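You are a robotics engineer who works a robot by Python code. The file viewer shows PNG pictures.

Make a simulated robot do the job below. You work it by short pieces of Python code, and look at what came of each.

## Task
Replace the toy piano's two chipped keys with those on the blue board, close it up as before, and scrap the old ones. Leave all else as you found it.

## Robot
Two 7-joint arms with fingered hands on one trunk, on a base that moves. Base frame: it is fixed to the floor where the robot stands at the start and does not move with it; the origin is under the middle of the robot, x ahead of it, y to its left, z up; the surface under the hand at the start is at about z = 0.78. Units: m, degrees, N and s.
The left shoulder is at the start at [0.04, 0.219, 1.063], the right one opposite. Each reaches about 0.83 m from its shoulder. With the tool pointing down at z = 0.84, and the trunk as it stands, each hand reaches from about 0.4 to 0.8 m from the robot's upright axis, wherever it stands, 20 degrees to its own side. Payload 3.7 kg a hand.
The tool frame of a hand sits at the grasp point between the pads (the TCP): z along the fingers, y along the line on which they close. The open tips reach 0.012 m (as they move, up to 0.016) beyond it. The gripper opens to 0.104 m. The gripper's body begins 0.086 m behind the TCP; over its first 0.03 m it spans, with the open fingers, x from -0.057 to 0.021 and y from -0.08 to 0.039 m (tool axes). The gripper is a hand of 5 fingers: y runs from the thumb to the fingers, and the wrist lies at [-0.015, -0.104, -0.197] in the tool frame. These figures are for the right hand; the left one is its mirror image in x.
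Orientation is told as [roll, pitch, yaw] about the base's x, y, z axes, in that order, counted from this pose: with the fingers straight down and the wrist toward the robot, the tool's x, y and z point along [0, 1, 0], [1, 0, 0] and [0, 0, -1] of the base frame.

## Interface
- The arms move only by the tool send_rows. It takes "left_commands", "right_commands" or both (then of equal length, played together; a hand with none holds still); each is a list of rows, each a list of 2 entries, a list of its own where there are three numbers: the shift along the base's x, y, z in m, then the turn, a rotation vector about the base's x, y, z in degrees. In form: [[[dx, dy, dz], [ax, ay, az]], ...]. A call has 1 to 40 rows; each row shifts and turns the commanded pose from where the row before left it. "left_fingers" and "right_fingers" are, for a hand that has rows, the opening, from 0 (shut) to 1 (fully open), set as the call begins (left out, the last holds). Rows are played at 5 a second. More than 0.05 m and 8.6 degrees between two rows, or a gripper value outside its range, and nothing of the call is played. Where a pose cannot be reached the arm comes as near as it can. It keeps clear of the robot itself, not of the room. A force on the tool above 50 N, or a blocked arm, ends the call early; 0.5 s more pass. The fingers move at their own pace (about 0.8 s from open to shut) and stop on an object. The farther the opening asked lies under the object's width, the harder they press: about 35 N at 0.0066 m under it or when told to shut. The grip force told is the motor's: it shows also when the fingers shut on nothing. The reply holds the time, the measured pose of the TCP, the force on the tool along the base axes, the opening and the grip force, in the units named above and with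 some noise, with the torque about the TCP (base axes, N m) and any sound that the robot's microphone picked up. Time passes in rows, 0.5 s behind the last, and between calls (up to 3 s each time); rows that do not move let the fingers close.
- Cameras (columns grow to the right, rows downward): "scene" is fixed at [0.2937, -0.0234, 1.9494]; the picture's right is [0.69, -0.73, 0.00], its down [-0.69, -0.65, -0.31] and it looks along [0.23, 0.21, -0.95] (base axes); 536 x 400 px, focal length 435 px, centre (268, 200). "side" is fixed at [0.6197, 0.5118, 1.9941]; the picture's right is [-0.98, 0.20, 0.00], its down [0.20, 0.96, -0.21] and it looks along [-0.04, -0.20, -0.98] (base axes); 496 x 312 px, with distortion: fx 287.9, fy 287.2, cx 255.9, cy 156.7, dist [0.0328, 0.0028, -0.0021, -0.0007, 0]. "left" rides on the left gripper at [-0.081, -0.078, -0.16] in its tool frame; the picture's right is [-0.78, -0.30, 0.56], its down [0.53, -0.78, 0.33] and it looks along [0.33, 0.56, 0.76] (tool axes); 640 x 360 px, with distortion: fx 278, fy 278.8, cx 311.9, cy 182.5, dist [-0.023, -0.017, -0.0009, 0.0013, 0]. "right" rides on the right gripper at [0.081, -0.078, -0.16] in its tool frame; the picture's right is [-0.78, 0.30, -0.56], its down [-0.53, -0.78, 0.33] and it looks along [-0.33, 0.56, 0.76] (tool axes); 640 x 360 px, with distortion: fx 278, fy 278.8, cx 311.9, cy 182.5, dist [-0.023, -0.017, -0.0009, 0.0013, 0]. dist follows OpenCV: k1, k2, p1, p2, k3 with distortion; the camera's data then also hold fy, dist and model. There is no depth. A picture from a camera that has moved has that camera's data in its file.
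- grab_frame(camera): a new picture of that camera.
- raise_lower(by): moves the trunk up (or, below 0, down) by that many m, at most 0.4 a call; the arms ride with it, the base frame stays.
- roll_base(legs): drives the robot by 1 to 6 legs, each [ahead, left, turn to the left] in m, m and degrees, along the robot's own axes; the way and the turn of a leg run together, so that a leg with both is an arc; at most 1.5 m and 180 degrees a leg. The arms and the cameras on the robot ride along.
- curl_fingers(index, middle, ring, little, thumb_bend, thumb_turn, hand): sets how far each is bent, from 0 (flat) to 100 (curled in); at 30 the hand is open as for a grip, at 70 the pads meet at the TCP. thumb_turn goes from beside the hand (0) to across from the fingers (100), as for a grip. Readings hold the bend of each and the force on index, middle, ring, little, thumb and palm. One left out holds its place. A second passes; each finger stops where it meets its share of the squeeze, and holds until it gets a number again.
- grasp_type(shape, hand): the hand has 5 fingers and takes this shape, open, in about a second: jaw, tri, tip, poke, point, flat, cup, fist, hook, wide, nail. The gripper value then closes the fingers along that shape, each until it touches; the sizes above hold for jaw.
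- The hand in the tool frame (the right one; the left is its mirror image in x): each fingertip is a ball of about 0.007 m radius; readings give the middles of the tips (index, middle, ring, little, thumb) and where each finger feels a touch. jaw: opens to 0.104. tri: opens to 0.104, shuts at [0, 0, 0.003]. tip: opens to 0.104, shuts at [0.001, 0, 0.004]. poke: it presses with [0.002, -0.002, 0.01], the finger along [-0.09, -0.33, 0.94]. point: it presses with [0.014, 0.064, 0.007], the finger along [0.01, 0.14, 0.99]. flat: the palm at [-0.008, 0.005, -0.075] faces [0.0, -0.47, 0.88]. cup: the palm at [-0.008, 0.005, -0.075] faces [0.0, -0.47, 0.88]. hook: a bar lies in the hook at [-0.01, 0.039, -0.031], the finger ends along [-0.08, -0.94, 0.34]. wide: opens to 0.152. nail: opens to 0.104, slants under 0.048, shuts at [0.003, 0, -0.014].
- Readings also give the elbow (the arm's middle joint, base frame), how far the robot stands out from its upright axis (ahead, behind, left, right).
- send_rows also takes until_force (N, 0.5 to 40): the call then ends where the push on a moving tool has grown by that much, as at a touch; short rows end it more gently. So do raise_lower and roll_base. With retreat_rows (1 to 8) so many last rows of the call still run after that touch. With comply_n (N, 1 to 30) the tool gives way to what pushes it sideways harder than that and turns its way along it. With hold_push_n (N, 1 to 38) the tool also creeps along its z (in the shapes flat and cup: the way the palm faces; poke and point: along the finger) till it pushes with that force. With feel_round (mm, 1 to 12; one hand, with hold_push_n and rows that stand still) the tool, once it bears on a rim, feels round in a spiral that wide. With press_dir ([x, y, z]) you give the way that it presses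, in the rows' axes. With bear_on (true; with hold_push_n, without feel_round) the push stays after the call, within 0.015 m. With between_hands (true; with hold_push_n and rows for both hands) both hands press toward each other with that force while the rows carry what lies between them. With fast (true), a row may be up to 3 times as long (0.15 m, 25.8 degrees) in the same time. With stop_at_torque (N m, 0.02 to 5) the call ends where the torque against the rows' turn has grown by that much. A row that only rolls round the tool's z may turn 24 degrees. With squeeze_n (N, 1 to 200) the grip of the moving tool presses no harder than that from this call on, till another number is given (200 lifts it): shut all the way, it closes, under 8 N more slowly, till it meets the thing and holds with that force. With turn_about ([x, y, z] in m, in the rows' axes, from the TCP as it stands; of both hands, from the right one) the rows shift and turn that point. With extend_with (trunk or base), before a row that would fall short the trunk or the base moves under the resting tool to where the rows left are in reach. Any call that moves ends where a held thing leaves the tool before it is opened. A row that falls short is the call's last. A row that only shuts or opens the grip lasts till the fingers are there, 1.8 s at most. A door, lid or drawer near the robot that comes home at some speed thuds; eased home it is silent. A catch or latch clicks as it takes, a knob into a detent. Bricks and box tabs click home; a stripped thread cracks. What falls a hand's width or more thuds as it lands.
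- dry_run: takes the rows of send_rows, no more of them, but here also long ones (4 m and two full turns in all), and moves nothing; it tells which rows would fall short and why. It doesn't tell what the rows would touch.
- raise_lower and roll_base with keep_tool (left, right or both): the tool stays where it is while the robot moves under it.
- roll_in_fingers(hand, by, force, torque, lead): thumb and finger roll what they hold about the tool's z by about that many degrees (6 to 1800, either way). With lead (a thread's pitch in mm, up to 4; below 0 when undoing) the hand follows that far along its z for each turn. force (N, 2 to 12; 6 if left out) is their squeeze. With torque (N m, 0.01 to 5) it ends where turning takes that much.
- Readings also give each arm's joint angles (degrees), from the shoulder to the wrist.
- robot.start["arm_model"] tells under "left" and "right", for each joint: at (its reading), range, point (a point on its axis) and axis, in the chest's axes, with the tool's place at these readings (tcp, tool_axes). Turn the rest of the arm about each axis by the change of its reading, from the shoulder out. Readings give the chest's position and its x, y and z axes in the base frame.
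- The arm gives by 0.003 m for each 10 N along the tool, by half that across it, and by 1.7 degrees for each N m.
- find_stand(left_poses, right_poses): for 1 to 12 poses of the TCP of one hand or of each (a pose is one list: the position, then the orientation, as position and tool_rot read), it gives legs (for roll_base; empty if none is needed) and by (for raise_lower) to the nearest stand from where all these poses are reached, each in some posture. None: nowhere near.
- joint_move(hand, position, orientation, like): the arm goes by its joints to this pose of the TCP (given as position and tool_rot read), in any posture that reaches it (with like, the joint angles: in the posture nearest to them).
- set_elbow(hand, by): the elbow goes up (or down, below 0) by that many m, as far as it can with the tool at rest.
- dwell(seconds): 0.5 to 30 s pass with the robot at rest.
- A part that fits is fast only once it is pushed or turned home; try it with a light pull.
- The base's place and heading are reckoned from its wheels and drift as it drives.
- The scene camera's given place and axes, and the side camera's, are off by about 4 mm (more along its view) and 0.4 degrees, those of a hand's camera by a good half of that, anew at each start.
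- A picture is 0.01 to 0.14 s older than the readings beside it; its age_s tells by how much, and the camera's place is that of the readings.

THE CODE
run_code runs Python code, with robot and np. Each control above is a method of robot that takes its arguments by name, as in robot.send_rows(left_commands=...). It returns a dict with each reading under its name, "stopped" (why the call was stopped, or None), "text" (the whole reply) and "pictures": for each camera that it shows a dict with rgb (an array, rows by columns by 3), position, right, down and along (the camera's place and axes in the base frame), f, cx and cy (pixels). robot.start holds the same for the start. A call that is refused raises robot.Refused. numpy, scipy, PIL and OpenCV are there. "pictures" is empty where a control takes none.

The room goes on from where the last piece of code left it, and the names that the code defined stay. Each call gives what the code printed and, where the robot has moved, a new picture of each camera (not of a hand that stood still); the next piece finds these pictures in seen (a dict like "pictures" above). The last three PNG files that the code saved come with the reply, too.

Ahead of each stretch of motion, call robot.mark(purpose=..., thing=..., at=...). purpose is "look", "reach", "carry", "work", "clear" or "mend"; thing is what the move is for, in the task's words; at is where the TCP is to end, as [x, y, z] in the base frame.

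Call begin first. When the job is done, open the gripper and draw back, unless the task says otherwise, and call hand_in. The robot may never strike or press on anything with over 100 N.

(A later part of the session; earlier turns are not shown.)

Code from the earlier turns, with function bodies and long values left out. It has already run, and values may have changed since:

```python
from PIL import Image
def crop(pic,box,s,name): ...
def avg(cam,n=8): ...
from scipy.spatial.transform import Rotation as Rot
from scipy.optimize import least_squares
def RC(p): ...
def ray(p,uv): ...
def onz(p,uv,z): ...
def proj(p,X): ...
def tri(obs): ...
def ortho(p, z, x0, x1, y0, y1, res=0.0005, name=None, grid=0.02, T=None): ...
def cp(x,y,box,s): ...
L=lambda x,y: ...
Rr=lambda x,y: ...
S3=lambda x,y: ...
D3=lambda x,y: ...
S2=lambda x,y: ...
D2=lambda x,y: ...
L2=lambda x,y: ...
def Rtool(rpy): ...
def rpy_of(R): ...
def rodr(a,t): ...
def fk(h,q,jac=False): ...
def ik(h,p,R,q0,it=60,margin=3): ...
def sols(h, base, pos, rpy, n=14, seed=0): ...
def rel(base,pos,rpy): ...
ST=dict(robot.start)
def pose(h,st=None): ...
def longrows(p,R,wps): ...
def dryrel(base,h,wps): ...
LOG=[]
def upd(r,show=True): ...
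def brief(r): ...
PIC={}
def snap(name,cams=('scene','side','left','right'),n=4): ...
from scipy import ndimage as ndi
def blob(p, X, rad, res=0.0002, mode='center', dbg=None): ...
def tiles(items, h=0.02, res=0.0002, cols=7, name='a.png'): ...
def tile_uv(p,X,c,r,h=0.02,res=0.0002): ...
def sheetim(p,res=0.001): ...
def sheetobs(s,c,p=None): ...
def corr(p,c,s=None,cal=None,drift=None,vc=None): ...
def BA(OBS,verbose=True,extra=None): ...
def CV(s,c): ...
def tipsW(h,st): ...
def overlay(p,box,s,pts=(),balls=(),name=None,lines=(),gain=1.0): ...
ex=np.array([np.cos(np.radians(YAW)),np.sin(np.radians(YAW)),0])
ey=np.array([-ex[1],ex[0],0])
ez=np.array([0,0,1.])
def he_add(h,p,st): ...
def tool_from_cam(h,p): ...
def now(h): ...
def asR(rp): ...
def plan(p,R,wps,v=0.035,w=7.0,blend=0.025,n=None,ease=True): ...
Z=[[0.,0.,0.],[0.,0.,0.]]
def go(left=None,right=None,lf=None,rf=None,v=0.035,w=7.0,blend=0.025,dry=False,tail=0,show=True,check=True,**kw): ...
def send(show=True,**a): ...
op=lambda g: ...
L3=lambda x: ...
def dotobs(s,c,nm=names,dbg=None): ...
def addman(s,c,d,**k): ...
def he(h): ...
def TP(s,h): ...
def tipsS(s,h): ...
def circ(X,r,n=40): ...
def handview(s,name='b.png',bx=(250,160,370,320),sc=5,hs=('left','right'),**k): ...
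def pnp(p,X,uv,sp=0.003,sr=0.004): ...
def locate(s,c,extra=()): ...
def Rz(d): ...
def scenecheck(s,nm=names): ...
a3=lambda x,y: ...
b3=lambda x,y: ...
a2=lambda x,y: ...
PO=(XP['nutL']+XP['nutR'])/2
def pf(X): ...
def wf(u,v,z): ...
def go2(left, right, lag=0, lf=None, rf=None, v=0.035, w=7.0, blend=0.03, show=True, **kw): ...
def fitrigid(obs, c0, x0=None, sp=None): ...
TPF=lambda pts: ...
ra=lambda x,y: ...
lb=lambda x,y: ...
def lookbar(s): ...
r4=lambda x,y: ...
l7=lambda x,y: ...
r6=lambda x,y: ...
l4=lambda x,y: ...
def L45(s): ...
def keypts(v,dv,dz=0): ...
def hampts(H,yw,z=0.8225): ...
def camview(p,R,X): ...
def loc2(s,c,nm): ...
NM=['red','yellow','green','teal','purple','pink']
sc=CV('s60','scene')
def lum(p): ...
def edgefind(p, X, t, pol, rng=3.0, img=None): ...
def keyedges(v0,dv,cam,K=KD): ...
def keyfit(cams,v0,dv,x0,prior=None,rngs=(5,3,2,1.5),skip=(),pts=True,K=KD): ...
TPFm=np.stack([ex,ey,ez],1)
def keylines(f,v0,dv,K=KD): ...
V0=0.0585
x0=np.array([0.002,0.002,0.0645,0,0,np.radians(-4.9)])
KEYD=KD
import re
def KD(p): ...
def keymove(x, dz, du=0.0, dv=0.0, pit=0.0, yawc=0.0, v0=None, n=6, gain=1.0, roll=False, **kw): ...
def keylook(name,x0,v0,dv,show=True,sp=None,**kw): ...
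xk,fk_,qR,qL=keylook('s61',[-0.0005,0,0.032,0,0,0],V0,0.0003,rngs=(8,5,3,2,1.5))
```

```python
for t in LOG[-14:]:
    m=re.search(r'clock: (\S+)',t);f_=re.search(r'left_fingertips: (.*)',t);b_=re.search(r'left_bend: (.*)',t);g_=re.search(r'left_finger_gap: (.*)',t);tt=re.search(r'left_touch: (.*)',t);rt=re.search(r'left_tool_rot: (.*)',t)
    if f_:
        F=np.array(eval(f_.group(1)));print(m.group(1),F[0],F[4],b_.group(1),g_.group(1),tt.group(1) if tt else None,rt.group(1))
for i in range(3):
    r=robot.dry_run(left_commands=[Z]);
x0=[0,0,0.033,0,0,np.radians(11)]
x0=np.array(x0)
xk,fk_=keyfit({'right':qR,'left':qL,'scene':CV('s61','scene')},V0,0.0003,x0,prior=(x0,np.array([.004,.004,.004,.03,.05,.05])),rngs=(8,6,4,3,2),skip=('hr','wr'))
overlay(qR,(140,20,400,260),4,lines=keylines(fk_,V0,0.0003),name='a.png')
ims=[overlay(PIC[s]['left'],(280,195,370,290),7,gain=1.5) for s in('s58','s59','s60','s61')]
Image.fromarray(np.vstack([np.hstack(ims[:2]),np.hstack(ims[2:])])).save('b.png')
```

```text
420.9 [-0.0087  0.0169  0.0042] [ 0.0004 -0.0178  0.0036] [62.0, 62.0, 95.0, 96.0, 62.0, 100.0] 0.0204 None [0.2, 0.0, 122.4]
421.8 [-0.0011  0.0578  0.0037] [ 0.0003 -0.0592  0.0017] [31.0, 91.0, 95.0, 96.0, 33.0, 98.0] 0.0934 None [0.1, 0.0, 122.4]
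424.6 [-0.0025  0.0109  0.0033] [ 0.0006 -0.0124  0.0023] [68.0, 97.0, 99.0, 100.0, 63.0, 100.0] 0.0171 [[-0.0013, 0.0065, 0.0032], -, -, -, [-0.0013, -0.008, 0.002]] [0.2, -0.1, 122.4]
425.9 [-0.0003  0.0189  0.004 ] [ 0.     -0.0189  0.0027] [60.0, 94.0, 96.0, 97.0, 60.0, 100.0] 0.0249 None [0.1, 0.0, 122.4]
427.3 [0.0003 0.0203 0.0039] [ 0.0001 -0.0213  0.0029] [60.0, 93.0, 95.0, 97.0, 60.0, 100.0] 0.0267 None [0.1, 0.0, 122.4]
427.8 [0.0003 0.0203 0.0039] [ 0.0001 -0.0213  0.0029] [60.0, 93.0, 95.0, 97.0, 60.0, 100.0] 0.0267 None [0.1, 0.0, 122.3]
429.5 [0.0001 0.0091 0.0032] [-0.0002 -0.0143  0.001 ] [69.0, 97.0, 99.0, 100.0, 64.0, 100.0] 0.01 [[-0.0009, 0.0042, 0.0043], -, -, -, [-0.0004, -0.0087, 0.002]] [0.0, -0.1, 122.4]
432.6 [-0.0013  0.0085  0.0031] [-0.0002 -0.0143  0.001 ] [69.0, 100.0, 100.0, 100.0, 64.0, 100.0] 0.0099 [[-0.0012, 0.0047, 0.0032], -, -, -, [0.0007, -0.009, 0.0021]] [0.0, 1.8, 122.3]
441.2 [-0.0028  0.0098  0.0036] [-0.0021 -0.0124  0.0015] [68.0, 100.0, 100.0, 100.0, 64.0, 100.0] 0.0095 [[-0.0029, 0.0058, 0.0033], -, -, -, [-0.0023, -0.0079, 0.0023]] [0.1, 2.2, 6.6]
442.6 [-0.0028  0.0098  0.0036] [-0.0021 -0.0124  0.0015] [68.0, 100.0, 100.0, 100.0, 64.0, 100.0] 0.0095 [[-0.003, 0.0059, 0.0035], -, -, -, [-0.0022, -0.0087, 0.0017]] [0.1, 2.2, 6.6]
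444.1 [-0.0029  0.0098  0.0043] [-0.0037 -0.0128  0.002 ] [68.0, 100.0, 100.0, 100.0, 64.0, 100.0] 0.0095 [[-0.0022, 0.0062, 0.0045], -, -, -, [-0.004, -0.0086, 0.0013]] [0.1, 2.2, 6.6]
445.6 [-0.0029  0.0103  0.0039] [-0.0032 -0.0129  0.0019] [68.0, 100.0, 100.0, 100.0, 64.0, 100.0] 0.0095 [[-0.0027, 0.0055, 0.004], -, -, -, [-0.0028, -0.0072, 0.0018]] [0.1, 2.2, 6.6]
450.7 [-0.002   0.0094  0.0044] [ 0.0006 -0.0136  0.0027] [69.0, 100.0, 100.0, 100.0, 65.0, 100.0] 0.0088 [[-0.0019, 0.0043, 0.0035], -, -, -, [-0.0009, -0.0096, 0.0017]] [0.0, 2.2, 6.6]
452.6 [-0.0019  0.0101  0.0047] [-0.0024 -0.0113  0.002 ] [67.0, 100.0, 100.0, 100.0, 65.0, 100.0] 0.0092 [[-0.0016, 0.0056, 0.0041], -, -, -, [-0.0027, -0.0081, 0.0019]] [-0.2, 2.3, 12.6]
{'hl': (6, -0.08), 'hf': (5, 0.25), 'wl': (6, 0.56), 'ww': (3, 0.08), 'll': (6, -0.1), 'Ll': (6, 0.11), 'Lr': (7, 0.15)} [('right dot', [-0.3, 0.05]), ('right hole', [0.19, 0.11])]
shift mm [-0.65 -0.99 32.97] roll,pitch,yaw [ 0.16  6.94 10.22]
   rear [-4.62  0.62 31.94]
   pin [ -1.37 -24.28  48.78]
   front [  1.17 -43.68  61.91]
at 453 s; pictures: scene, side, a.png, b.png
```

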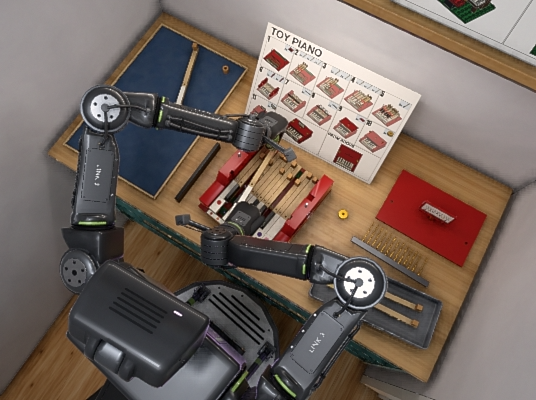

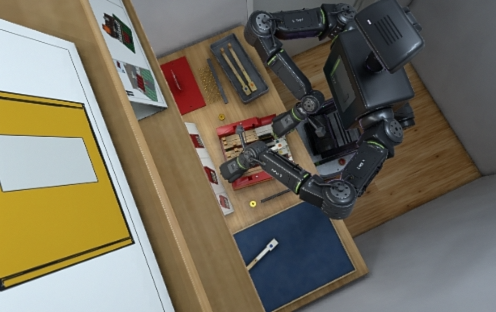

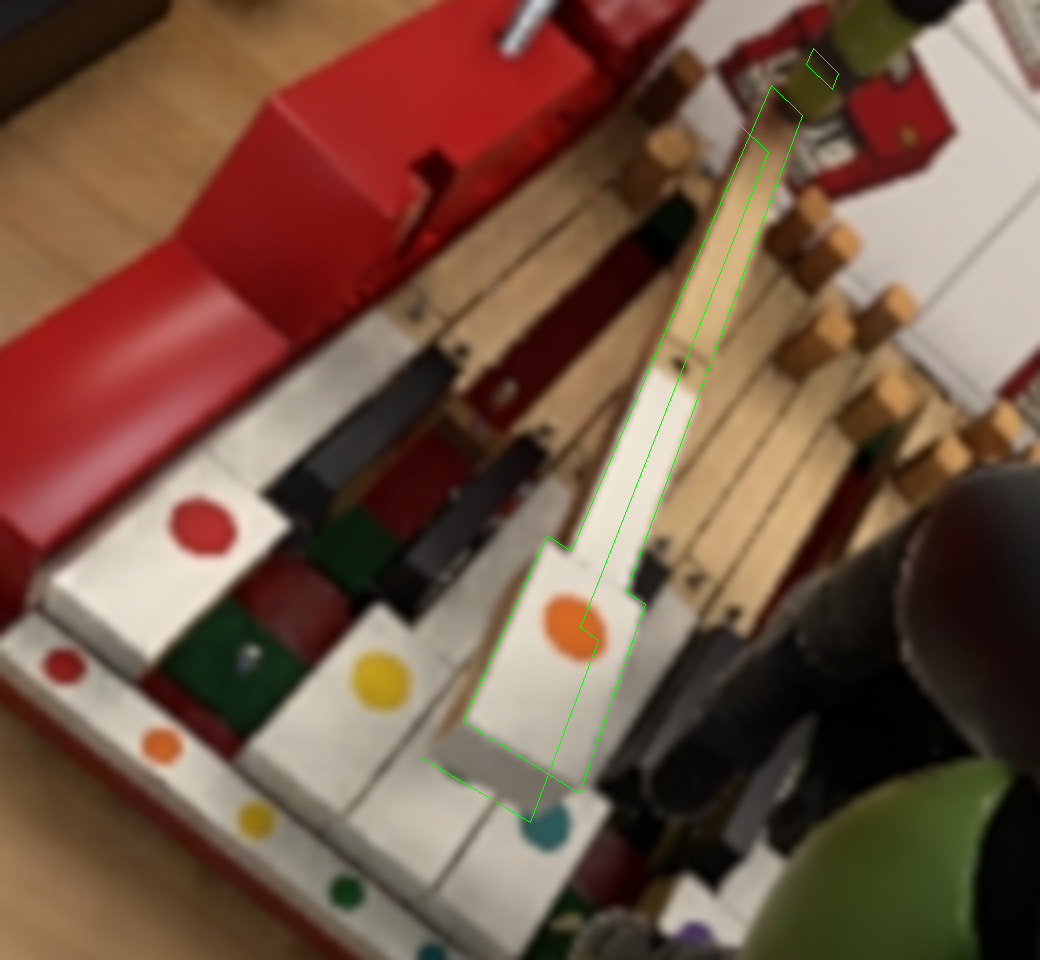

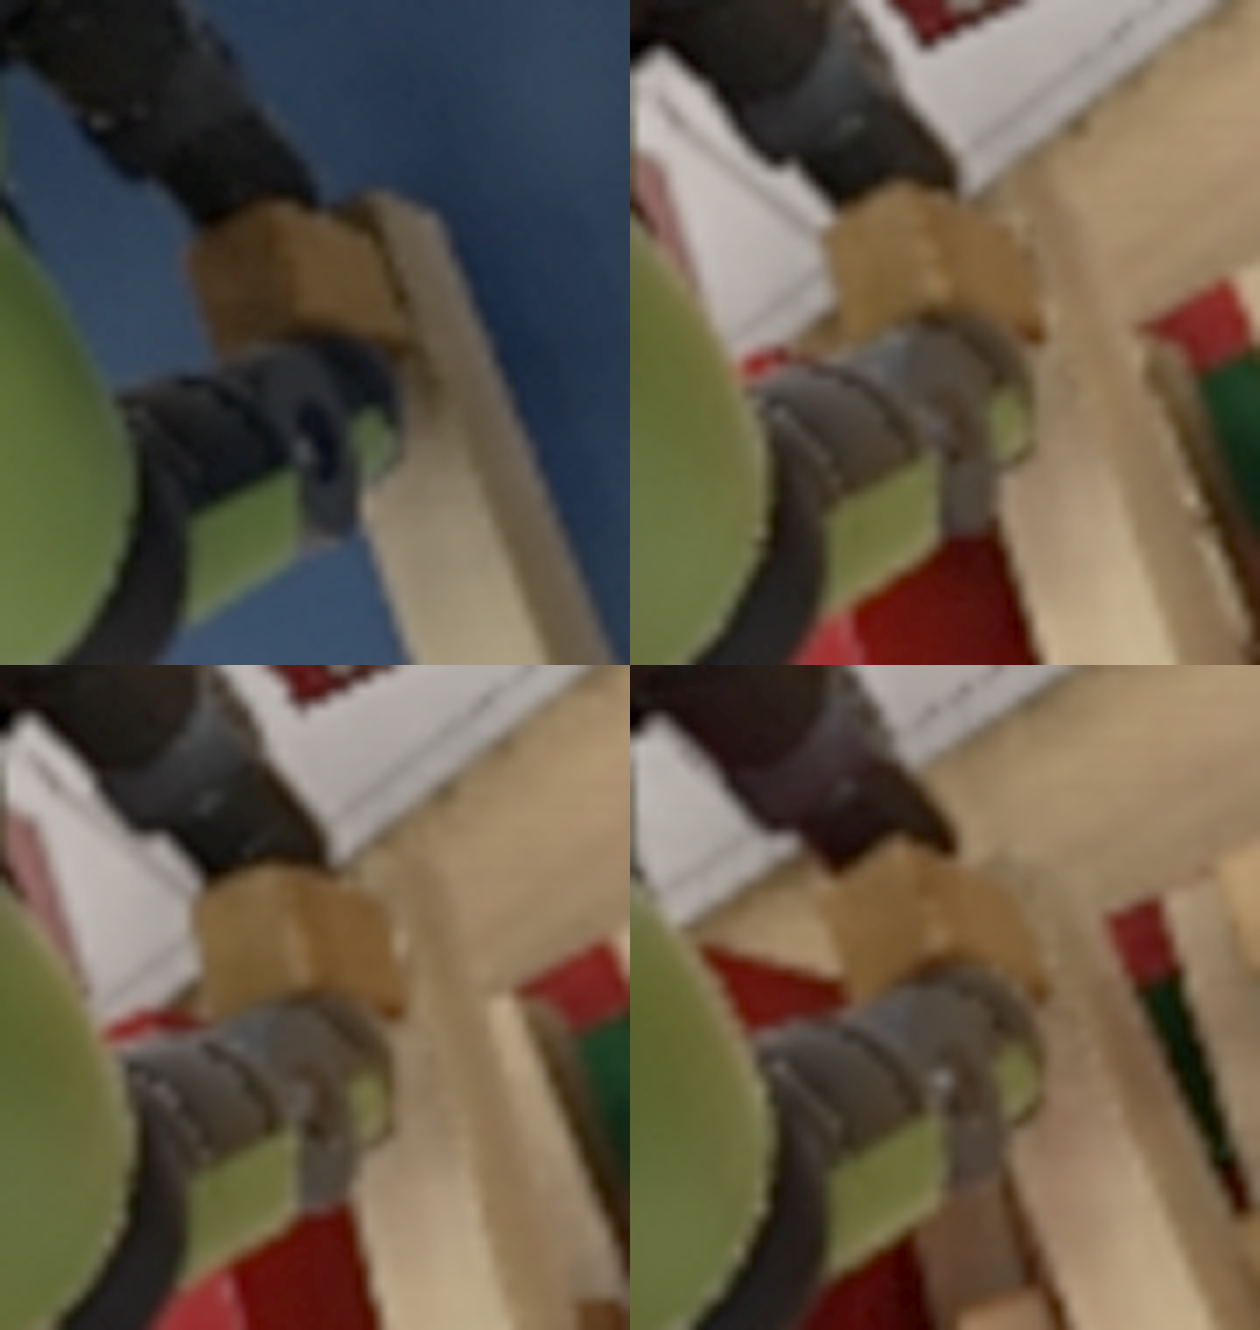

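```python
robot.mark(purpose='mend',thing='new orange key, caught on a neighbouring hammer',at=[0.6746,0.3142,0.8834])
r=send(left_commands=[[[0,0,0.002],[0,0,0]]]*3+[Z]*2)
snap('s62',n=6);qR,dR=loc2('s62','right',NM);qL,dL=loc2('s62','left',NM)
Image.fromarray(np.hstack([overlay(qR,(140,20,400,260),3),overlay(qL,(280,180,440,360),4,gain=1.4)])).save('a.png')
print(ST['left_fingertips'])
```

```text
t 454.5 stopped: None
  left [0.6725, 0.3139, 0.8833] [-0.2, 2.3, 12.5] F [-0.8, 0.0, -0.2] T [0.03, 0.03, 0.02] gap 0.0094 gf 17.4 ff [16.9, 0.1, 0.1, 0.0, 16.8, 0.1] 
     q [-61.6, 146.8, 54.6, 99.5, 74.6, -57.9, 80.6] el [0.3854, 0.5074, 1.1837]
  right [0.452, 0.2161, 0.8802] [-0.2, 0.0, 15.0] F [0.7, -0.3, 0.7] T [0.01, -0.01, 0.0] gap 0.0204 gf 0.0 ff [0.0, 0.0, 0.0, 0.0, 0.1, 0.1] 
     q [106.3, 2.3, -98.0, 122.3, -115.1, 88.0, -68.3] el [0.4827, -0.0787, 1.1494]
  > left_mean force: [-0.04, -0.08, -0.52]
  > left_touch: [[-0.0031, 0.0059, 0.0041], -, -, -, [-0.0025, -0.0085, 0.0019]]
  > right_mean force: [0.06, -0.23, -0.1]
  > left joints allow a turn about the tool's z of: [80.0, 0.0]
  > stops so far: 1
locate s62 right ['red', 'yellow', 'sh4', 'sh8', 'sh9', 'sh12'] [-0.   0.3 -1.1] [ 0.07  0.07 -0.04] rms 0.10
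locate s62 left ['sh0', 'sh7', 'sh11'] [0.2 0.9 0.3] [ 0.08 -0.05  0.01] rms 0.12
[[-0.0019, 0.0101, 0.0047], [0.0079, -0.002, -0.059], [0.0252, -0.0037, -0.0645], [0.0366, -0.0054, -0.0707], [-0.0018, -0.0135, 0.002]]
at 455 s; pictures: scene, left, side, a.png
```

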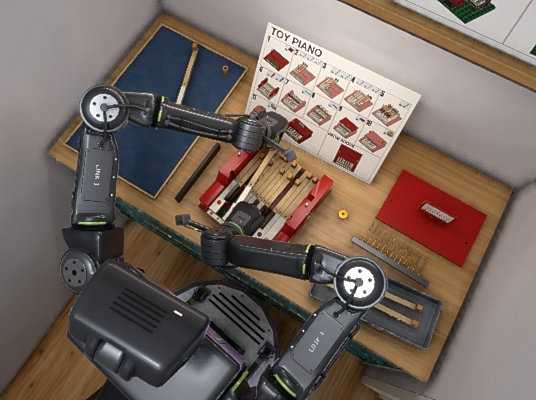

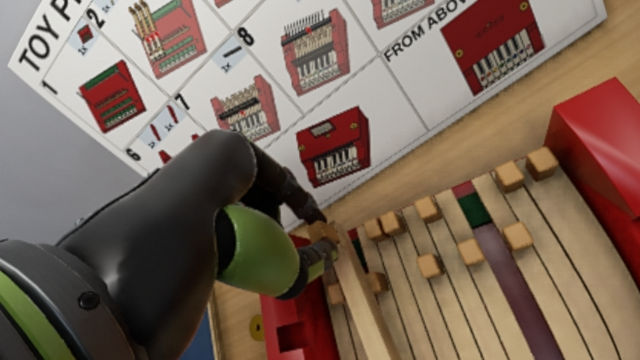

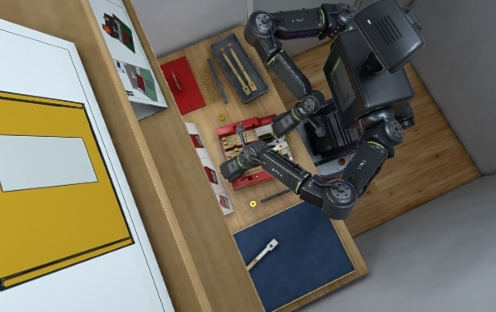

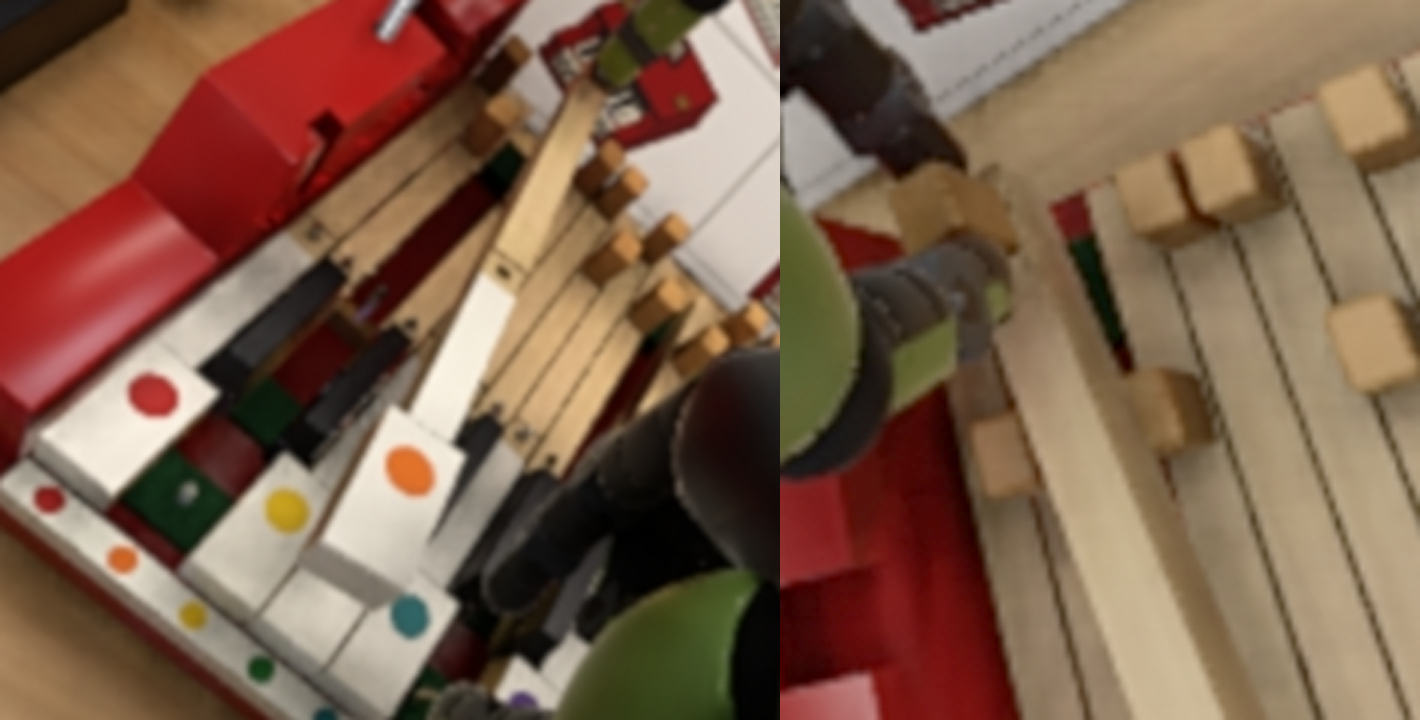

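```python
def keyinit(qR,sc,v0,dv,colour='orange'):
    # find the dot by colour on the right picture; start value from it
    im=qR['rgb'].astype(float);r_,g_,b_=im[...,0],im[...,1],im[...,2]
    m=((r_>170)&(g_>70)&(g_<150)&(b_<70)&(r_-g_>70)) if colour=='orange' else ((b_>r_+35)&(b_>g_+20))
    m[:,330:]=False;m[:40]=False;m[:,:120]=False
    lab,k=ndi.label(ndi.binary_opening(m,iterations=1));sz=ndi.sum(m,lab,range(1,k+1));i=sz.argmax()+1
    r0,c0=ndi.center_of_mass(lab==i);return np.array([c0,r0]),sz.max()
def keylook(name,v0,dv,colour='orange',do_snap=True,show=True,rngs=(5,4,3,2,1.5),off=(-0.002,-0.002,-0.0),**kw):
    if do_snap: snap(name,n=6)
    qR,dR=loc2(name,'right',NM);qL,dL=loc2(name,'left',NM);sc=CV(name,'scene')
    t=pf(TP(name,'left')[0]+dL);h=t+off
    uv,sz=keyinit(qR,sc,v0,dv,colour);o,d=ray(qR,uv);H=wf(*h);Ld=np.hypot(0.2117,0.015)
    bq=d@(o-H);s_=-bq-np.sqrt(bq**2-(o-H)@(o-H)+Ld**2);X=pf(o+s_*d)
    x0=np.array([h[0]-0.0845,h[1]-v0,h[2]-0.842,0,np.arcsin((X[2]-h[2])/Ld)+np.arctan(0.015/0.2117),-np.arctan2(X[1]-h[1]-dv,h[0]-X[0])])
    print('tcp',t.round(4),'init',(x0[:3]*1e3).round(1),np.degrees(x0[3:]).round(1))
    skip=kw.pop('skip',())
    x,f=keyfit({'right':qR,'left':qL,'scene':sc},v0,dv,x0,prior=(x0,np.array([.003,.003,.002,.012,.05,.05])),rngs=rngs,skip=skip,**kw)
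    if show:
        uv=proj(qR,[f(wf(-0.16,v0,0.81)),f(wf(0.09,v0,0.84))]);b=(max(0,int(uv[0,0]-55)),max(0,int(uv[1,1]-15)),int(uv[1,0]+30),min(360,int(uv[0,1]+40)))
        overlay(qR,b,4,lines=keylines(f,v0,dv)[:1],name='a.png');overlay(qL,(280,200,440,360),5,name='b.png',gain=1.4,lines=[[f(wf(u,v0+s*0.0064,0.827)) for u in(0.02,0.095)] for s in(-1,1)])
    return x,f,qR,qL
xk,fk_,qR,qL=keylook('s62',V0,0.0003,do_snap=False)
```

```text
locate s62 right ['red', 'yellow', 'sh4', 'sh8', 'sh9', 'sh12'] [-0.   0.3 -1.1] [ 0.07  0.07 -0.04] rms 0.10
locate s62 left ['sh0', 'sh7', 'sh11'] [0.2 0.9 0.3] [ 0.08 -0.05  0.01] rms 0.12
tcp [0.084  0.0598 0.8807] init [-2.5 -0.7 38.7] [0.  4.8 9.2]
{'hl': (6, 0.05), 'hr': (4, -0.08), 'hf': (5, -0.11), 'wl': (6, 0.37), 'wr': (6, 0.14), 'ww': (3, 0.11), 'll': (6, -0.09), 'Ll': (6, 0.09), 'Lr': (6, 0.12)} [('right dot', [-0.09, -0.13]), ('right hole', [0.48, 0.1])]
shift mm [-0.95 -1.96 37.  ] roll,pitch,yaw [-0.2   4.72  8.99]
   rear [-3.64 -0.63 36.24]
   pin [ -1.44 -22.54  47.79]
   front [  0.27 -39.61  56.79]
at 455 s; pictures: a.png, b.png
```

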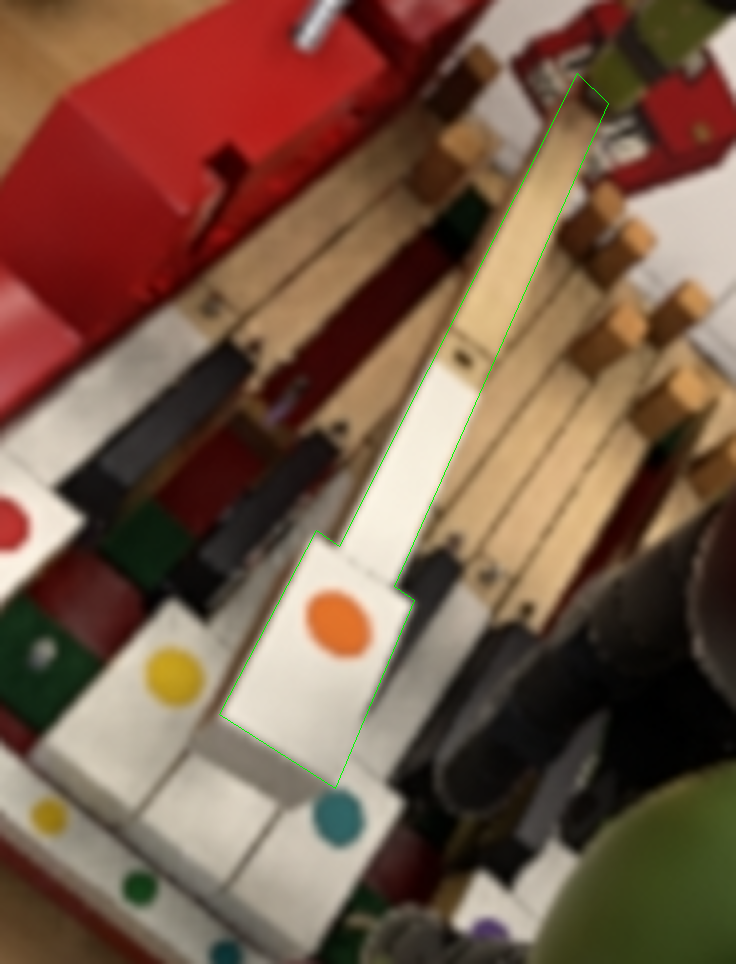

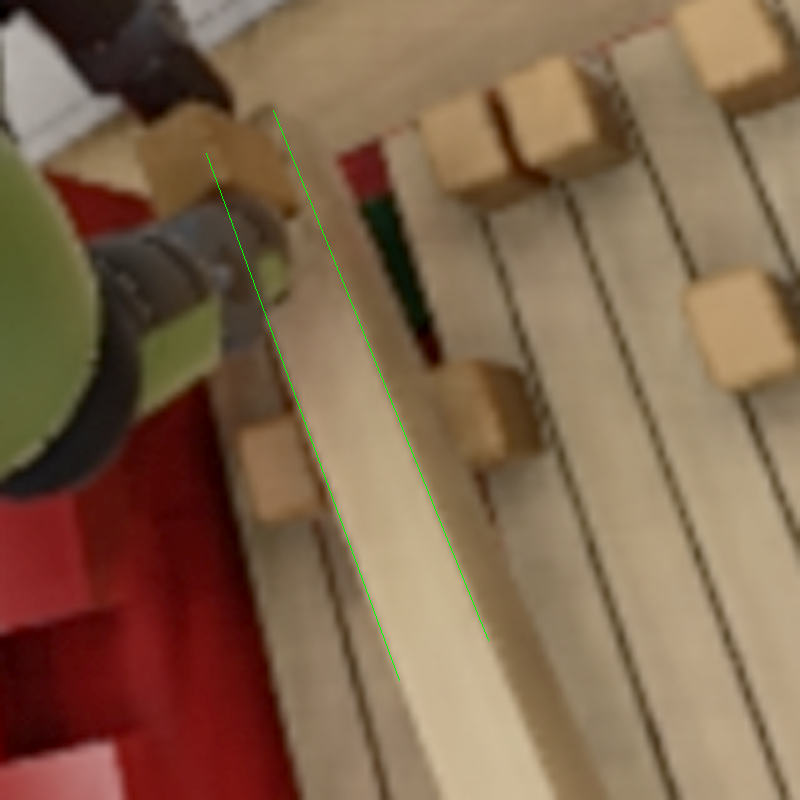

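```python
robot.mark(purpose='carry',thing='new orange key into its slot',at=[float(x) for x in wf(0.0845,V0,0.842)])
r=keymove(xk,0.038,du=0.0005,pit=3.5,n=12,show=False)
print(ST['left_position'],ST['left_tool_rot'])
xk,fk_,qR,qL=keylook('s63',V0,0.0003)
```

```text
move [1.45 1.96 1.  ] [ 0.   -1.22 -8.99]
[0.6745, 0.3142, 0.8847] [-0.1, 1.5, 3.3]
locate s63 right ['red', 'yellow', 'green', 'teal', 'sh4', 'sh8', 'sh9', 'sh12'] [ 0.1  0.1 -1.3] [ 0.07  0.05 -0.02] rms 0.10
locate s63 left ['sh0', 'sh1', 'sh7', 'sh11'] [-0.6 -0.6  0.3] [ 0.07 -0.   -0.  ] rms 0.13
tcp [0.0859 0.0608 0.8828] init [-0.6  0.3 40.8] [0.  3.7 0. ]
{'hl': (6, 0.01), 'hr': (6, -0.02), 'hf': (5, -0.05), 'wl': (6, 0.26), 'wr': (6, 0.1), 'ww': (3, 0.05), 'll': (5, -0.05), 'Ll': (6, 0.15), 'Lr': (6, 0.11)} [('right dot', [-0.02, -0.02]), ('right hole', [0.08, -0.61]), ('scene dot', [-0.2, -0.09])]
shift mm [ 1.16 -0.64 39.75] roll,pitch,yaw [ 0.14  3.31 -0.22]
   rear [-0.65 -0.6  39.19]
   pin [-0.41 -0.07 47.32]
   front [-0.23  0.34 53.65]
at 457 s; pictures: scene, left, side, a.png, b.png
```

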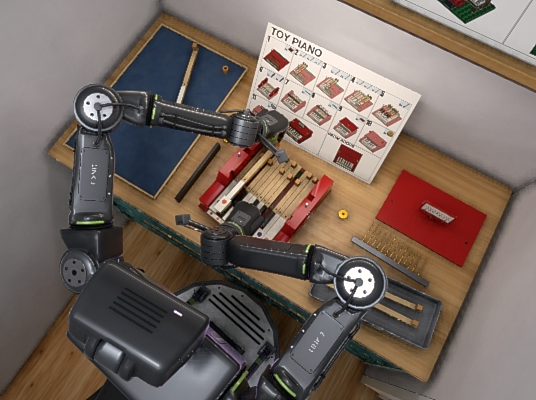

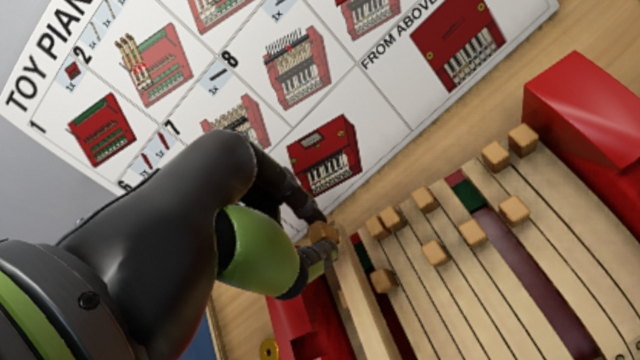

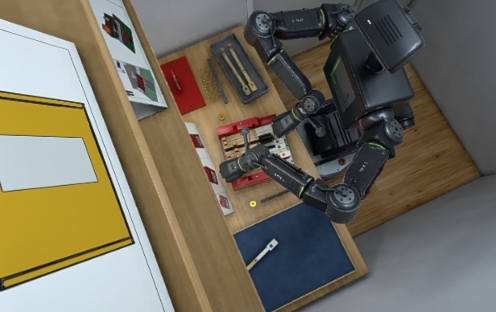

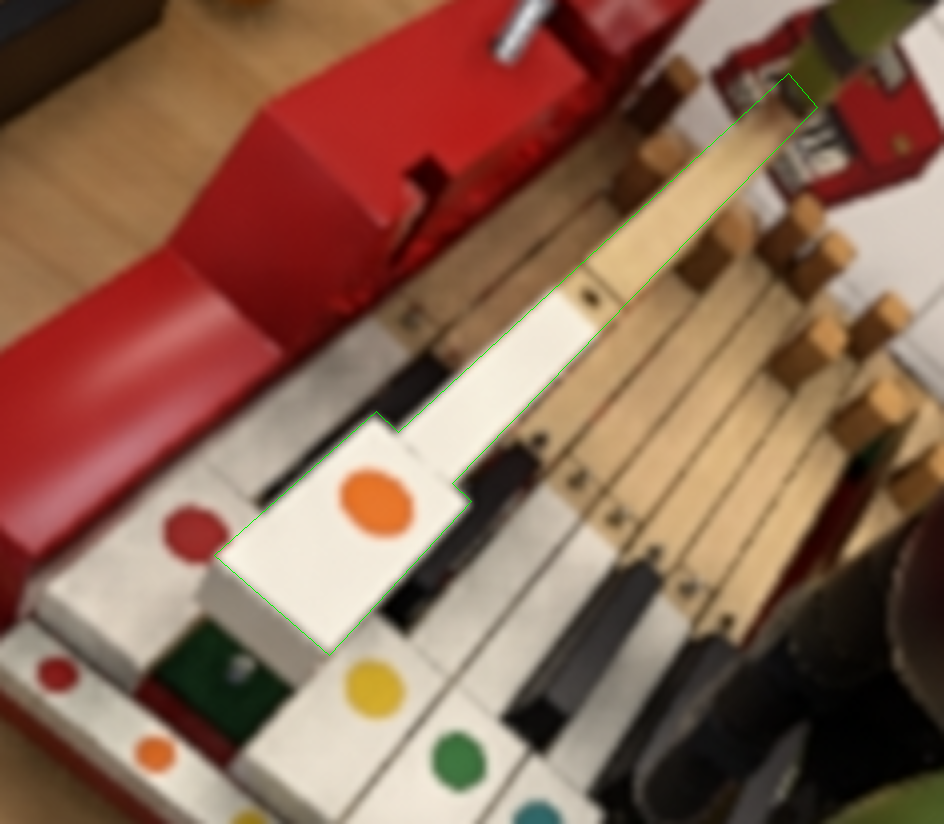

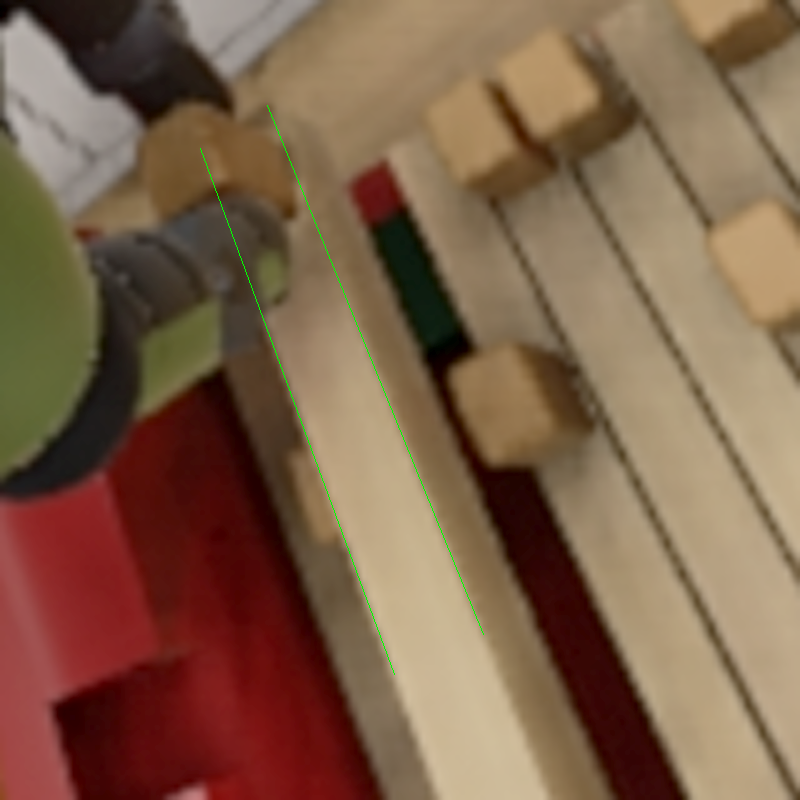

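```python
SEAM0=0.0515-0.01371*np.arange(-2,11)
def seams(p,u0,u1,ks,z=0.827):
    out={}
    vs=np.arange(-0.1,0.1,0.0001);us=np.linspace(u0,u1,25);U,V=np.meshgrid(us,vs)
    uv=proj(p,PO+U.ravel()[:,None]*ex+V.ravel()[:,None]*ey+z*ez)
    L=ndi.map_coordinates(p['rgb'].astype(np.float32).mean(2),[uv[:,1],uv[:,0]],order=3,cval=np.nan).reshape(U.shape)
    pr=np.nanmean(L,1)
    for k in ks:
        v=0.0515-0.01371*k;m=np.abs(vs-v)<0.003;q=pr[m];w=vs[m]
        if np.isnan(q).any(): continue
        q=q-np.linspace(q[:4].mean(),q[-4:].mean(),len(q));d=-q;
        if d.max()<6: continue
        ww=np.clip(d-0.4*d.max(),0,None);out[k]=round(float((ww@w/ww.sum()-v)*1e3),2)
    return out
for s in('s60','s61','s62','s63'):
    qR,_=loc2(s,'right',NM);qL,_=loc2(s,'left',NM)
    print(' R',seams(qR,-0.035,0.0,[-2,1,2,3,4,5]),seams(qR,0.0,0.03,[-2,1,2,3,4,5]))
    print(' L',seams(qL,0.015,0.035,[-2,1,2,3,4,5,8,9]),seams(qL,0.062,0.075,[-2,1,2,3,4,5,8,9]))
print(PO)
```

```text
locate s60 right ['yellow', 'green', 'teal', 'sh4', 'sh8', 'sh9', 'sh12'] [ 0.3  0.2 -1.4] [ 0.06  0.03 -0.02] rms 0.11
locate s60 left ['sh0', 'sh1', 'sh7', 'sh11', 'sh12'] [-1.1  0.1 -0.9] [0.03 0.05 0.03] rms 0.11
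 R {1: 0.31, 2: -0.21, 3: 0.06, 4: 0.41, 5: 0.69} {1: 0.26, 2: -0.16, 3: 0.06, 4: 0.43, 5: 0.65}
 L {1: 0.25, 2: -0.32, 3: -0.09, 4: 0.3, 5: 0.53, 8: 1.53, 9: 1.79} {-2: 0.49, 1: 0.09, 2: -0.42, 3: -0.1, 4: 0.34, 5: 0.49, 8: 1.67, 9: 1.8}
locate s61 right ['red', 'yellow', 'sh4', 'sh8', 'sh9', 'sh12'] [-0.1  0.2 -1.1] [ 0.06  0.05 -0.05] rms 0.13
locate s61 left ['sh0', 'sh11'] [ 0.5 -0.1  0. ] [-0.06 -0.05  0.06] rms 0.05
 R {-2: 0.98, 1: 0.08, 3: 0.14, 4: 0.57, 5: 0.77} {-2: 0.93, 3: 0.21, 4: 0.57, 5: 0.78}
 L {-2: 1.05, 1: 0.35, 2: -0.18, 3: 0.06, 4: 0.46, 5: 0.73, 8: 1.69, 9: 1.96} {-2: 0.76, 1: 0.08, 2: -0.26, 3: 0.04, 4: 0.44, 5: 0.73, 8: 1.76, 9: 1.96}
locate s62 right ['red', 'yellow', 'sh4', 'sh8', 'sh9', 'sh12'] [-0.   0.3 -1.1] [ 0.07  0.07 -0.04] rms 0.10
locate s62 left ['sh0', 'sh7', 'sh11'] [0.2 0.9 0.3] [ 0.08 -0.05  0.01] rms 0.12
 R {-2: 0.94, 1: 0.35, 3: 0.13, 4: 0.53, 5: 0.74} {-2: 0.96, 2: -0.07, 3: 0.16, 4: 0.54, 5: 0.72}
 L {-2: 0.95, 1: 0.09, 2: -0.39, 3: -0.17, 4: 0.24, 5: 0.49, 8: 1.51, 9: 1.81} {-2: 1.36, 1: -0.09, 2: -0.44, 3: -0.15, 4: 0.28, 5: 0.56, 8: 1.68, 9: 1.88}
locate s63 right ['red', 'yellow', 'green', 'teal', 'sh4', 'sh8', 'sh9', 'sh12'] [ 0.1  0.1 -1.3] [ 0.07  0.05 -0.02] rms 0.10
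locate s63 left ['sh0', 'sh1', 'sh7', 'sh11'] [-0.6 -0.6  0.3] [ 0.07 -0.   -0.  ] rms 0.13
 R {-2: 0.79, 1: 0.17, 2: -0.22, 3: 0.02, 4: 0.38, 5: 0.62} {-2: 0.83, 1: 0.16, 2: -0.16, 3: 0.04, 4: 0.43, 5: 0.62}
 L {1: 0.42, 2: -0.02, 3: 0.19, 4: 0.6, 5: 0.82, 8: 1.81, 9: 2.06} {1: 0.19, 2: -0.15, 3: 0.11, 4: 0.53, 5: 0.79, 8: 1.87, 9: 2.05}
[0.5926 0.2464 0.    ]
at 457 s; pictures: none, as the robot has not moved
```

```python
V0=0.0591;KEYD['lw']=0.0066
xk,fk_,qR,qL=keylook('s63',V0,0.0,do_snap=False,show=False)
r=keymove(xk,0.0215,du=0.001,pit=3.2,n=8,show=False)
print(ST['left_position'],ST['left_tool_rot'],ST['left_contact_force'])
xk,fk_,qR,qL=keylook('s64',V0,0.0)
```

```text
locate s63 right ['red', 'yellow', 'green', 'teal', 'sh4', 'sh8', 'sh9', 'sh12'] [ 0.1  0.1 -1.3] [ 0.07  0.05 -0.02] rms 0.10
locate s63 left ['sh0', 'sh1', 'sh7', 'sh11'] [-0.6 -0.6  0.3] [ 0.07 -0.   -0.  ] rms 0.13
tcp [0.0859 0.0608 0.8828] init [-0.6 -0.3 40.8] [ 0.   3.7 -0. ]
{'hl': (6, 0.05), 'hr': (6, -0.01), 'hf': (5, -0.07), 'wl': (6, -0.02), 'wr': (6, 0.04), 'ww': (3, 0.03), 'll': (5, -0.16), 'Ll': (6, -0.01), 'Lr': (6, -0.14)} [('right dot', [0.02, 0.02]), ('right hole', [0.14, -0.78]), ('scene dot', [-0.15, -0.1])]
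shift mm [ 1.32 -1.42 40.26] roll,pitch,yaw [-0.42  3.11 -0.37]
   rear [-0.38 -1.71 39.74]
   pin [-0.17 -0.78 47.35]
   front [-0.01 -0.05 53.28]
move [ -0.32   1.42 -18.76] [0.   0.09 0.37]
[0.6746, 0.3156, 0.8661] [-0.2, 1.6, 3.8] [0.0, -0.4, 0.4]
locate s64 right ['yellow', 'green', 'teal', 'sh4', 'sh8', 'sh9', 'sh12'] [ 0.2  0.1 -1.6] [ 0.05  0.02 -0.01] rms 0.11
locate s64 left ['sh0', 'sh7', 'sh11'] [-1.2  0.9 -0.8] [ 0.07  0.04 -0.01] rms 0.09
tcp [0.0861 0.0625 0.864 ] init [-0.4  1.4 22. ] [ 0.   2.7 -2. ]
{'hl': (6, -0.11), 'hr': (6, 0.12), 'hf': (5, -0.02), 'wl': (6, 0.1), 'wr': (6, 0.23), 'ww': (3, -0.11), 'll': (6, -0.07), 'Ll': (6, -0.07), 'Lr': (6, -0.15)} [('right dot', [0.14, 0.14]), ('right hole', [-0.04, -0.3]), ('scene dot', [-0.01, 0.28])]
shift mm [ 0.56  1.19 20.92] roll,pitch,yaw [-0.53  2.7  -2.09]
   rear [-0.92  0.55 20.46]
   pin [-0.67  5.69 27.06]
   front [-0.48  9.7  32.2 ]
at 459 s; pictures: scene, left, side, a.png, b.png
```

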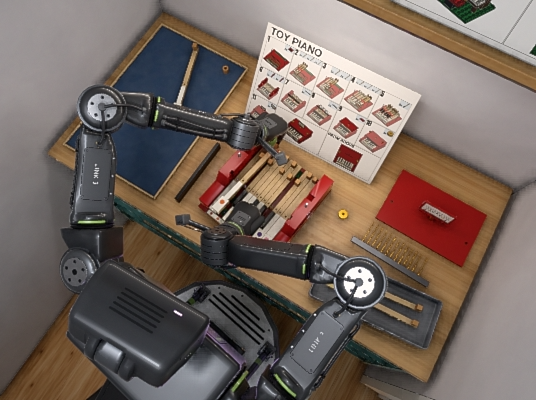

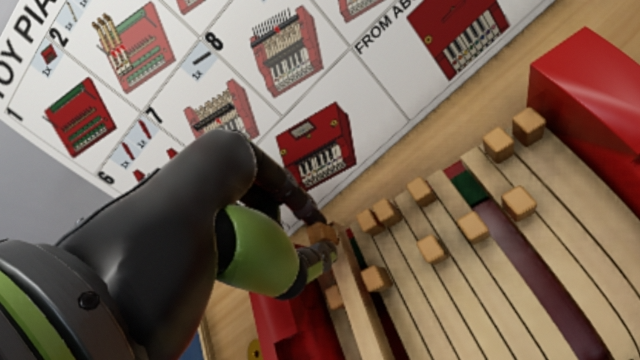

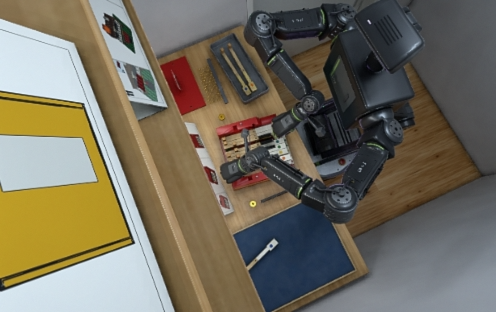

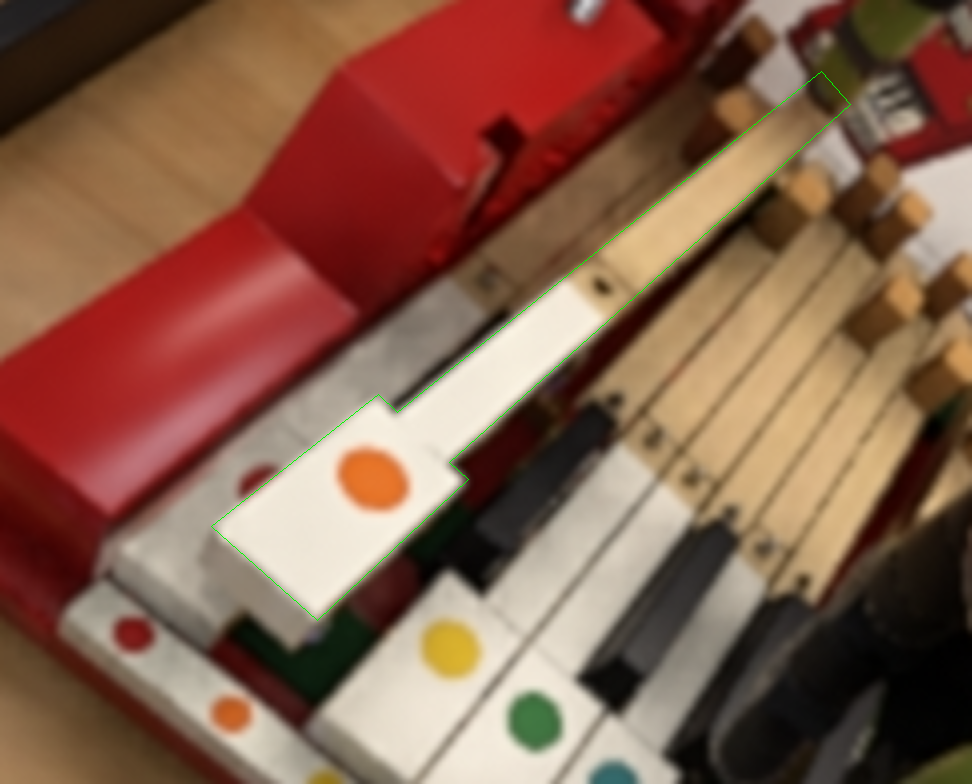

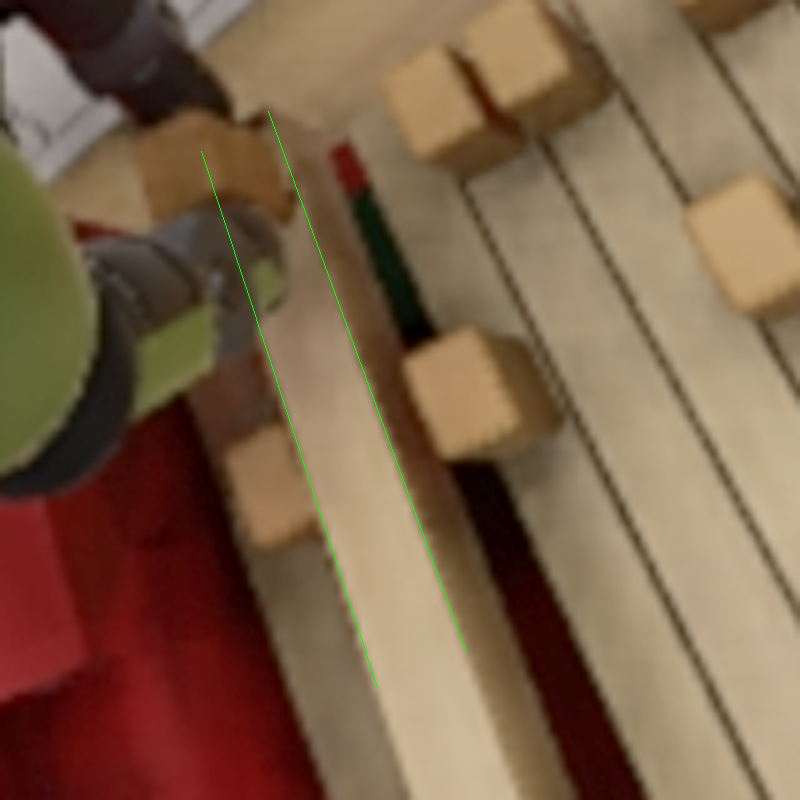

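```python
xk,fk_,qR,qL=keylook('s65',V0,0.0,show=False)
print(LOG[-1])
r=robot.grab_frame(camera='right');print({k:v for k,v in r.items() if k!='pictures'})
```

```text
locate s65 right ['yellow', 'green', 'teal', 'sh4', 'sh8', 'sh9', 'sh12'] [ 0.1  0.1 -1.6] [ 0.05  0.02 -0.01] rms 0.11
locate s65 left ['sh0', 'sh7', 'sh11'] [-1.2  0.9 -0.8] [ 0.07  0.04 -0.01] rms 0.09
tcp [0.0862 0.0625 0.864 ] init [-0.3  1.4 22. ] [ 0.   2.8 -2. ]
{'hl': (6, -0.11), 'hr': (6, 0.11), 'hf': (5, -0.02), 'wl': (6, 0.1), 'wr': (6, 0.23), 'ww': (3, -0.11), 'll': (6, -0.07), 'Ll': (6, -0.07), 'Lr': (6, -0.15)} [('right dot', [0.13, 0.13]), ('right hole', [-0.04, -0.3]), ('scene dot', [-0.01, 0.28])]
shift mm [ 0.57  1.19 20.91] roll,pitch,yaw [-0.53  2.7  -2.09]
   rear [-0.92  0.55 20.46]
   pin [-0.67  5.69 27.06]
   front [-0.48  9.7  32.2 ]
clock: 458.9
left_position: [0.6746, 0.3156, 0.8661]
left_tool_rot: [-0.2, 1.6, 3.8]
left_contact_force: [0.0, -0.4, 0.4]
left_torque: [-0.02, -0.01, 0.01]
left_finger_gap: 0.0089
left_gripper_force: 17.7
left_shape: tip
left_bend: [68.0, 100.0, 100.0, 100.0, 65.0, 100.0]
left_finger forces: [15.8, 0.1, 0.0, 0.1, 15.8, 0.0]
left_fingertips: [[-0.0019, 0.0101, 0.0047], [0.0079, -0.002, -0.059], [0.0252, -0.0037, -0.0645], [0.0366, -0.0054, -0.0707], [-0.001, -0.0132, 0.0023]]
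left_touch: [[-0.0018, 0.0055, 0.0039], -, -, -, [-0.0012, -0.0081, 0.0022]]
left_joint angles: [-63.3, 144.2, 53.5, 100.1, 72.0, -51.1, 73.4]
left_elbow: [0.3836, 0.5205, 1.1736]
right_position: [0.452, 0.2161, 0.8802]
right_tool_rot: [-0.2, 0.0, 15.0]
right_contact_force: [-0.6, -0.3, 0.2]
right_torque: [-0.01, 0.0, 0.0]
right_finger_gap: 0.0204
right_gripper_force: 0.1
right_shape: tip
right_bend: [62.0, 93.0, 95.0, 96.0, 62.0, 100.0]
right_finger forces: [0.0, 0.0, 0.1, 0.0, 0.1, 0.0]
right_fingertips: [[0.0007, 0.0171, 0.004], [-0.0086, -0.003, -0.0474], [-0.0248, -0.0073, -0.0549], [-0.0362, -0.0076, -0.0622], [0.0002, -0.018, 0.0031]]
right_joint angles: [106.3, 2.3, -98.0, 122.3, -115.1, 88.0, -68.3]
right_elbow: [0.4827, -0.0787, 1.1494]
left joints allow a turn about the tool's z of: [70.0, -10.0]
trunk travel left (down, up): [-0.3, 0.171]
robot x, y, heading: [0.1218, 0.1073, 3.7]
stands out: [0.608, 0.398, 0.471, 0.28]
chest position: [0.1271, 0.1122, 1.0625]
chest axes: [[0.9978, 0.0663, -0.002], [-0.0663, 0.9978, -0.0012], [0.0019, 0.0013, 1.0]]
stops so far: 1
{'stopped': None, 'text': 'taken', 'taken': ''}
at 459 s; pictures: none, as the robot has not moved
```

```python
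def keyrows(x,tgt,v0,n):
    # tgt = (du,dv,dz,pitch,yaw) of the hammer point; returns rows and the new state
    rv=np.array([0,np.radians(tgt[3])-x[4],np.radians(tgt[4])-x[5]]);d=np.array(tgt[:3])-x[:3]
    wt=np.minimum(1,np.minimum((np.arange(n)+1)/2.0,(n-np.arange(n))/2.0));wt/=wt.sum()
    return [[L3(TPFm@d*w),L3(np.degrees(TPFm@rv)*w)] for w in wt],np.array([*tgt[:3],x[3],np.radians(tgt[3]),np.radians(tgt[4])])
a,x1=keyrows(xk,(0.0008,0.0002,0.0212,2.7,0.1),V0,5)
b,x2=keyrows(x1,(0.0000,0.0002,0.0205,0.8,0.1),V0,4)
r=send(left_commands=a+b,show=False)
print(ST['left_position'],ST['left_tool_rot'],ST['left_contact_force'],ST['left_finger_gap'])
xk,fk_,qR,qL=keylook('s66',V0,0.0)
```

```text
[0.6719, 0.3151, 0.8654] [-0.1, -0.3, 5.9] [0.1, 0.3, -0.6] 0.0093
locate s66 right ['red', 'yellow', 'green', 'teal', 'sh8', 'sh9', 'sh12'] [-0.2  0.3 -0.8] [ 0.06  0.11 -0.05] rms 0.21
locate s66 left ['sh0', 'sh7', 'sh11'] [-0.7  1.5 -0.7] [0.04 0.02 0.02] rms 0.11
tcp [0.0843 0.0616 0.8644] init [-2.2  0.5 22.4] [0.  2.7 1.7]
{'hl': (6, 0.09), 'hr': (6, -0.01), 'hf': (5, -0.04), 'wl': (6, 0.14), 'wr': (6, 0.25), 'ww': (3, -0.13), 'll': (6, 0.03), 'Ll': (6, -0.02), 'Lr': (7, -0.03)} [('right dot', [0.0, -0.02]), ('right hole', [-0.11, -0.17]), ('scene dot', [-0.09, 0.08])]
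shift mm [-0.73 -0.28 21.15] roll,pitch,yaw [-0.22  2.36  1.53]
   rear [-2.02 -0.14 20.75]
   pin [-1.85 -3.88 26.54]
   front [-1.71 -6.79 31.05]
at 461 s; pictures: scene, side, a.png, b.png
```

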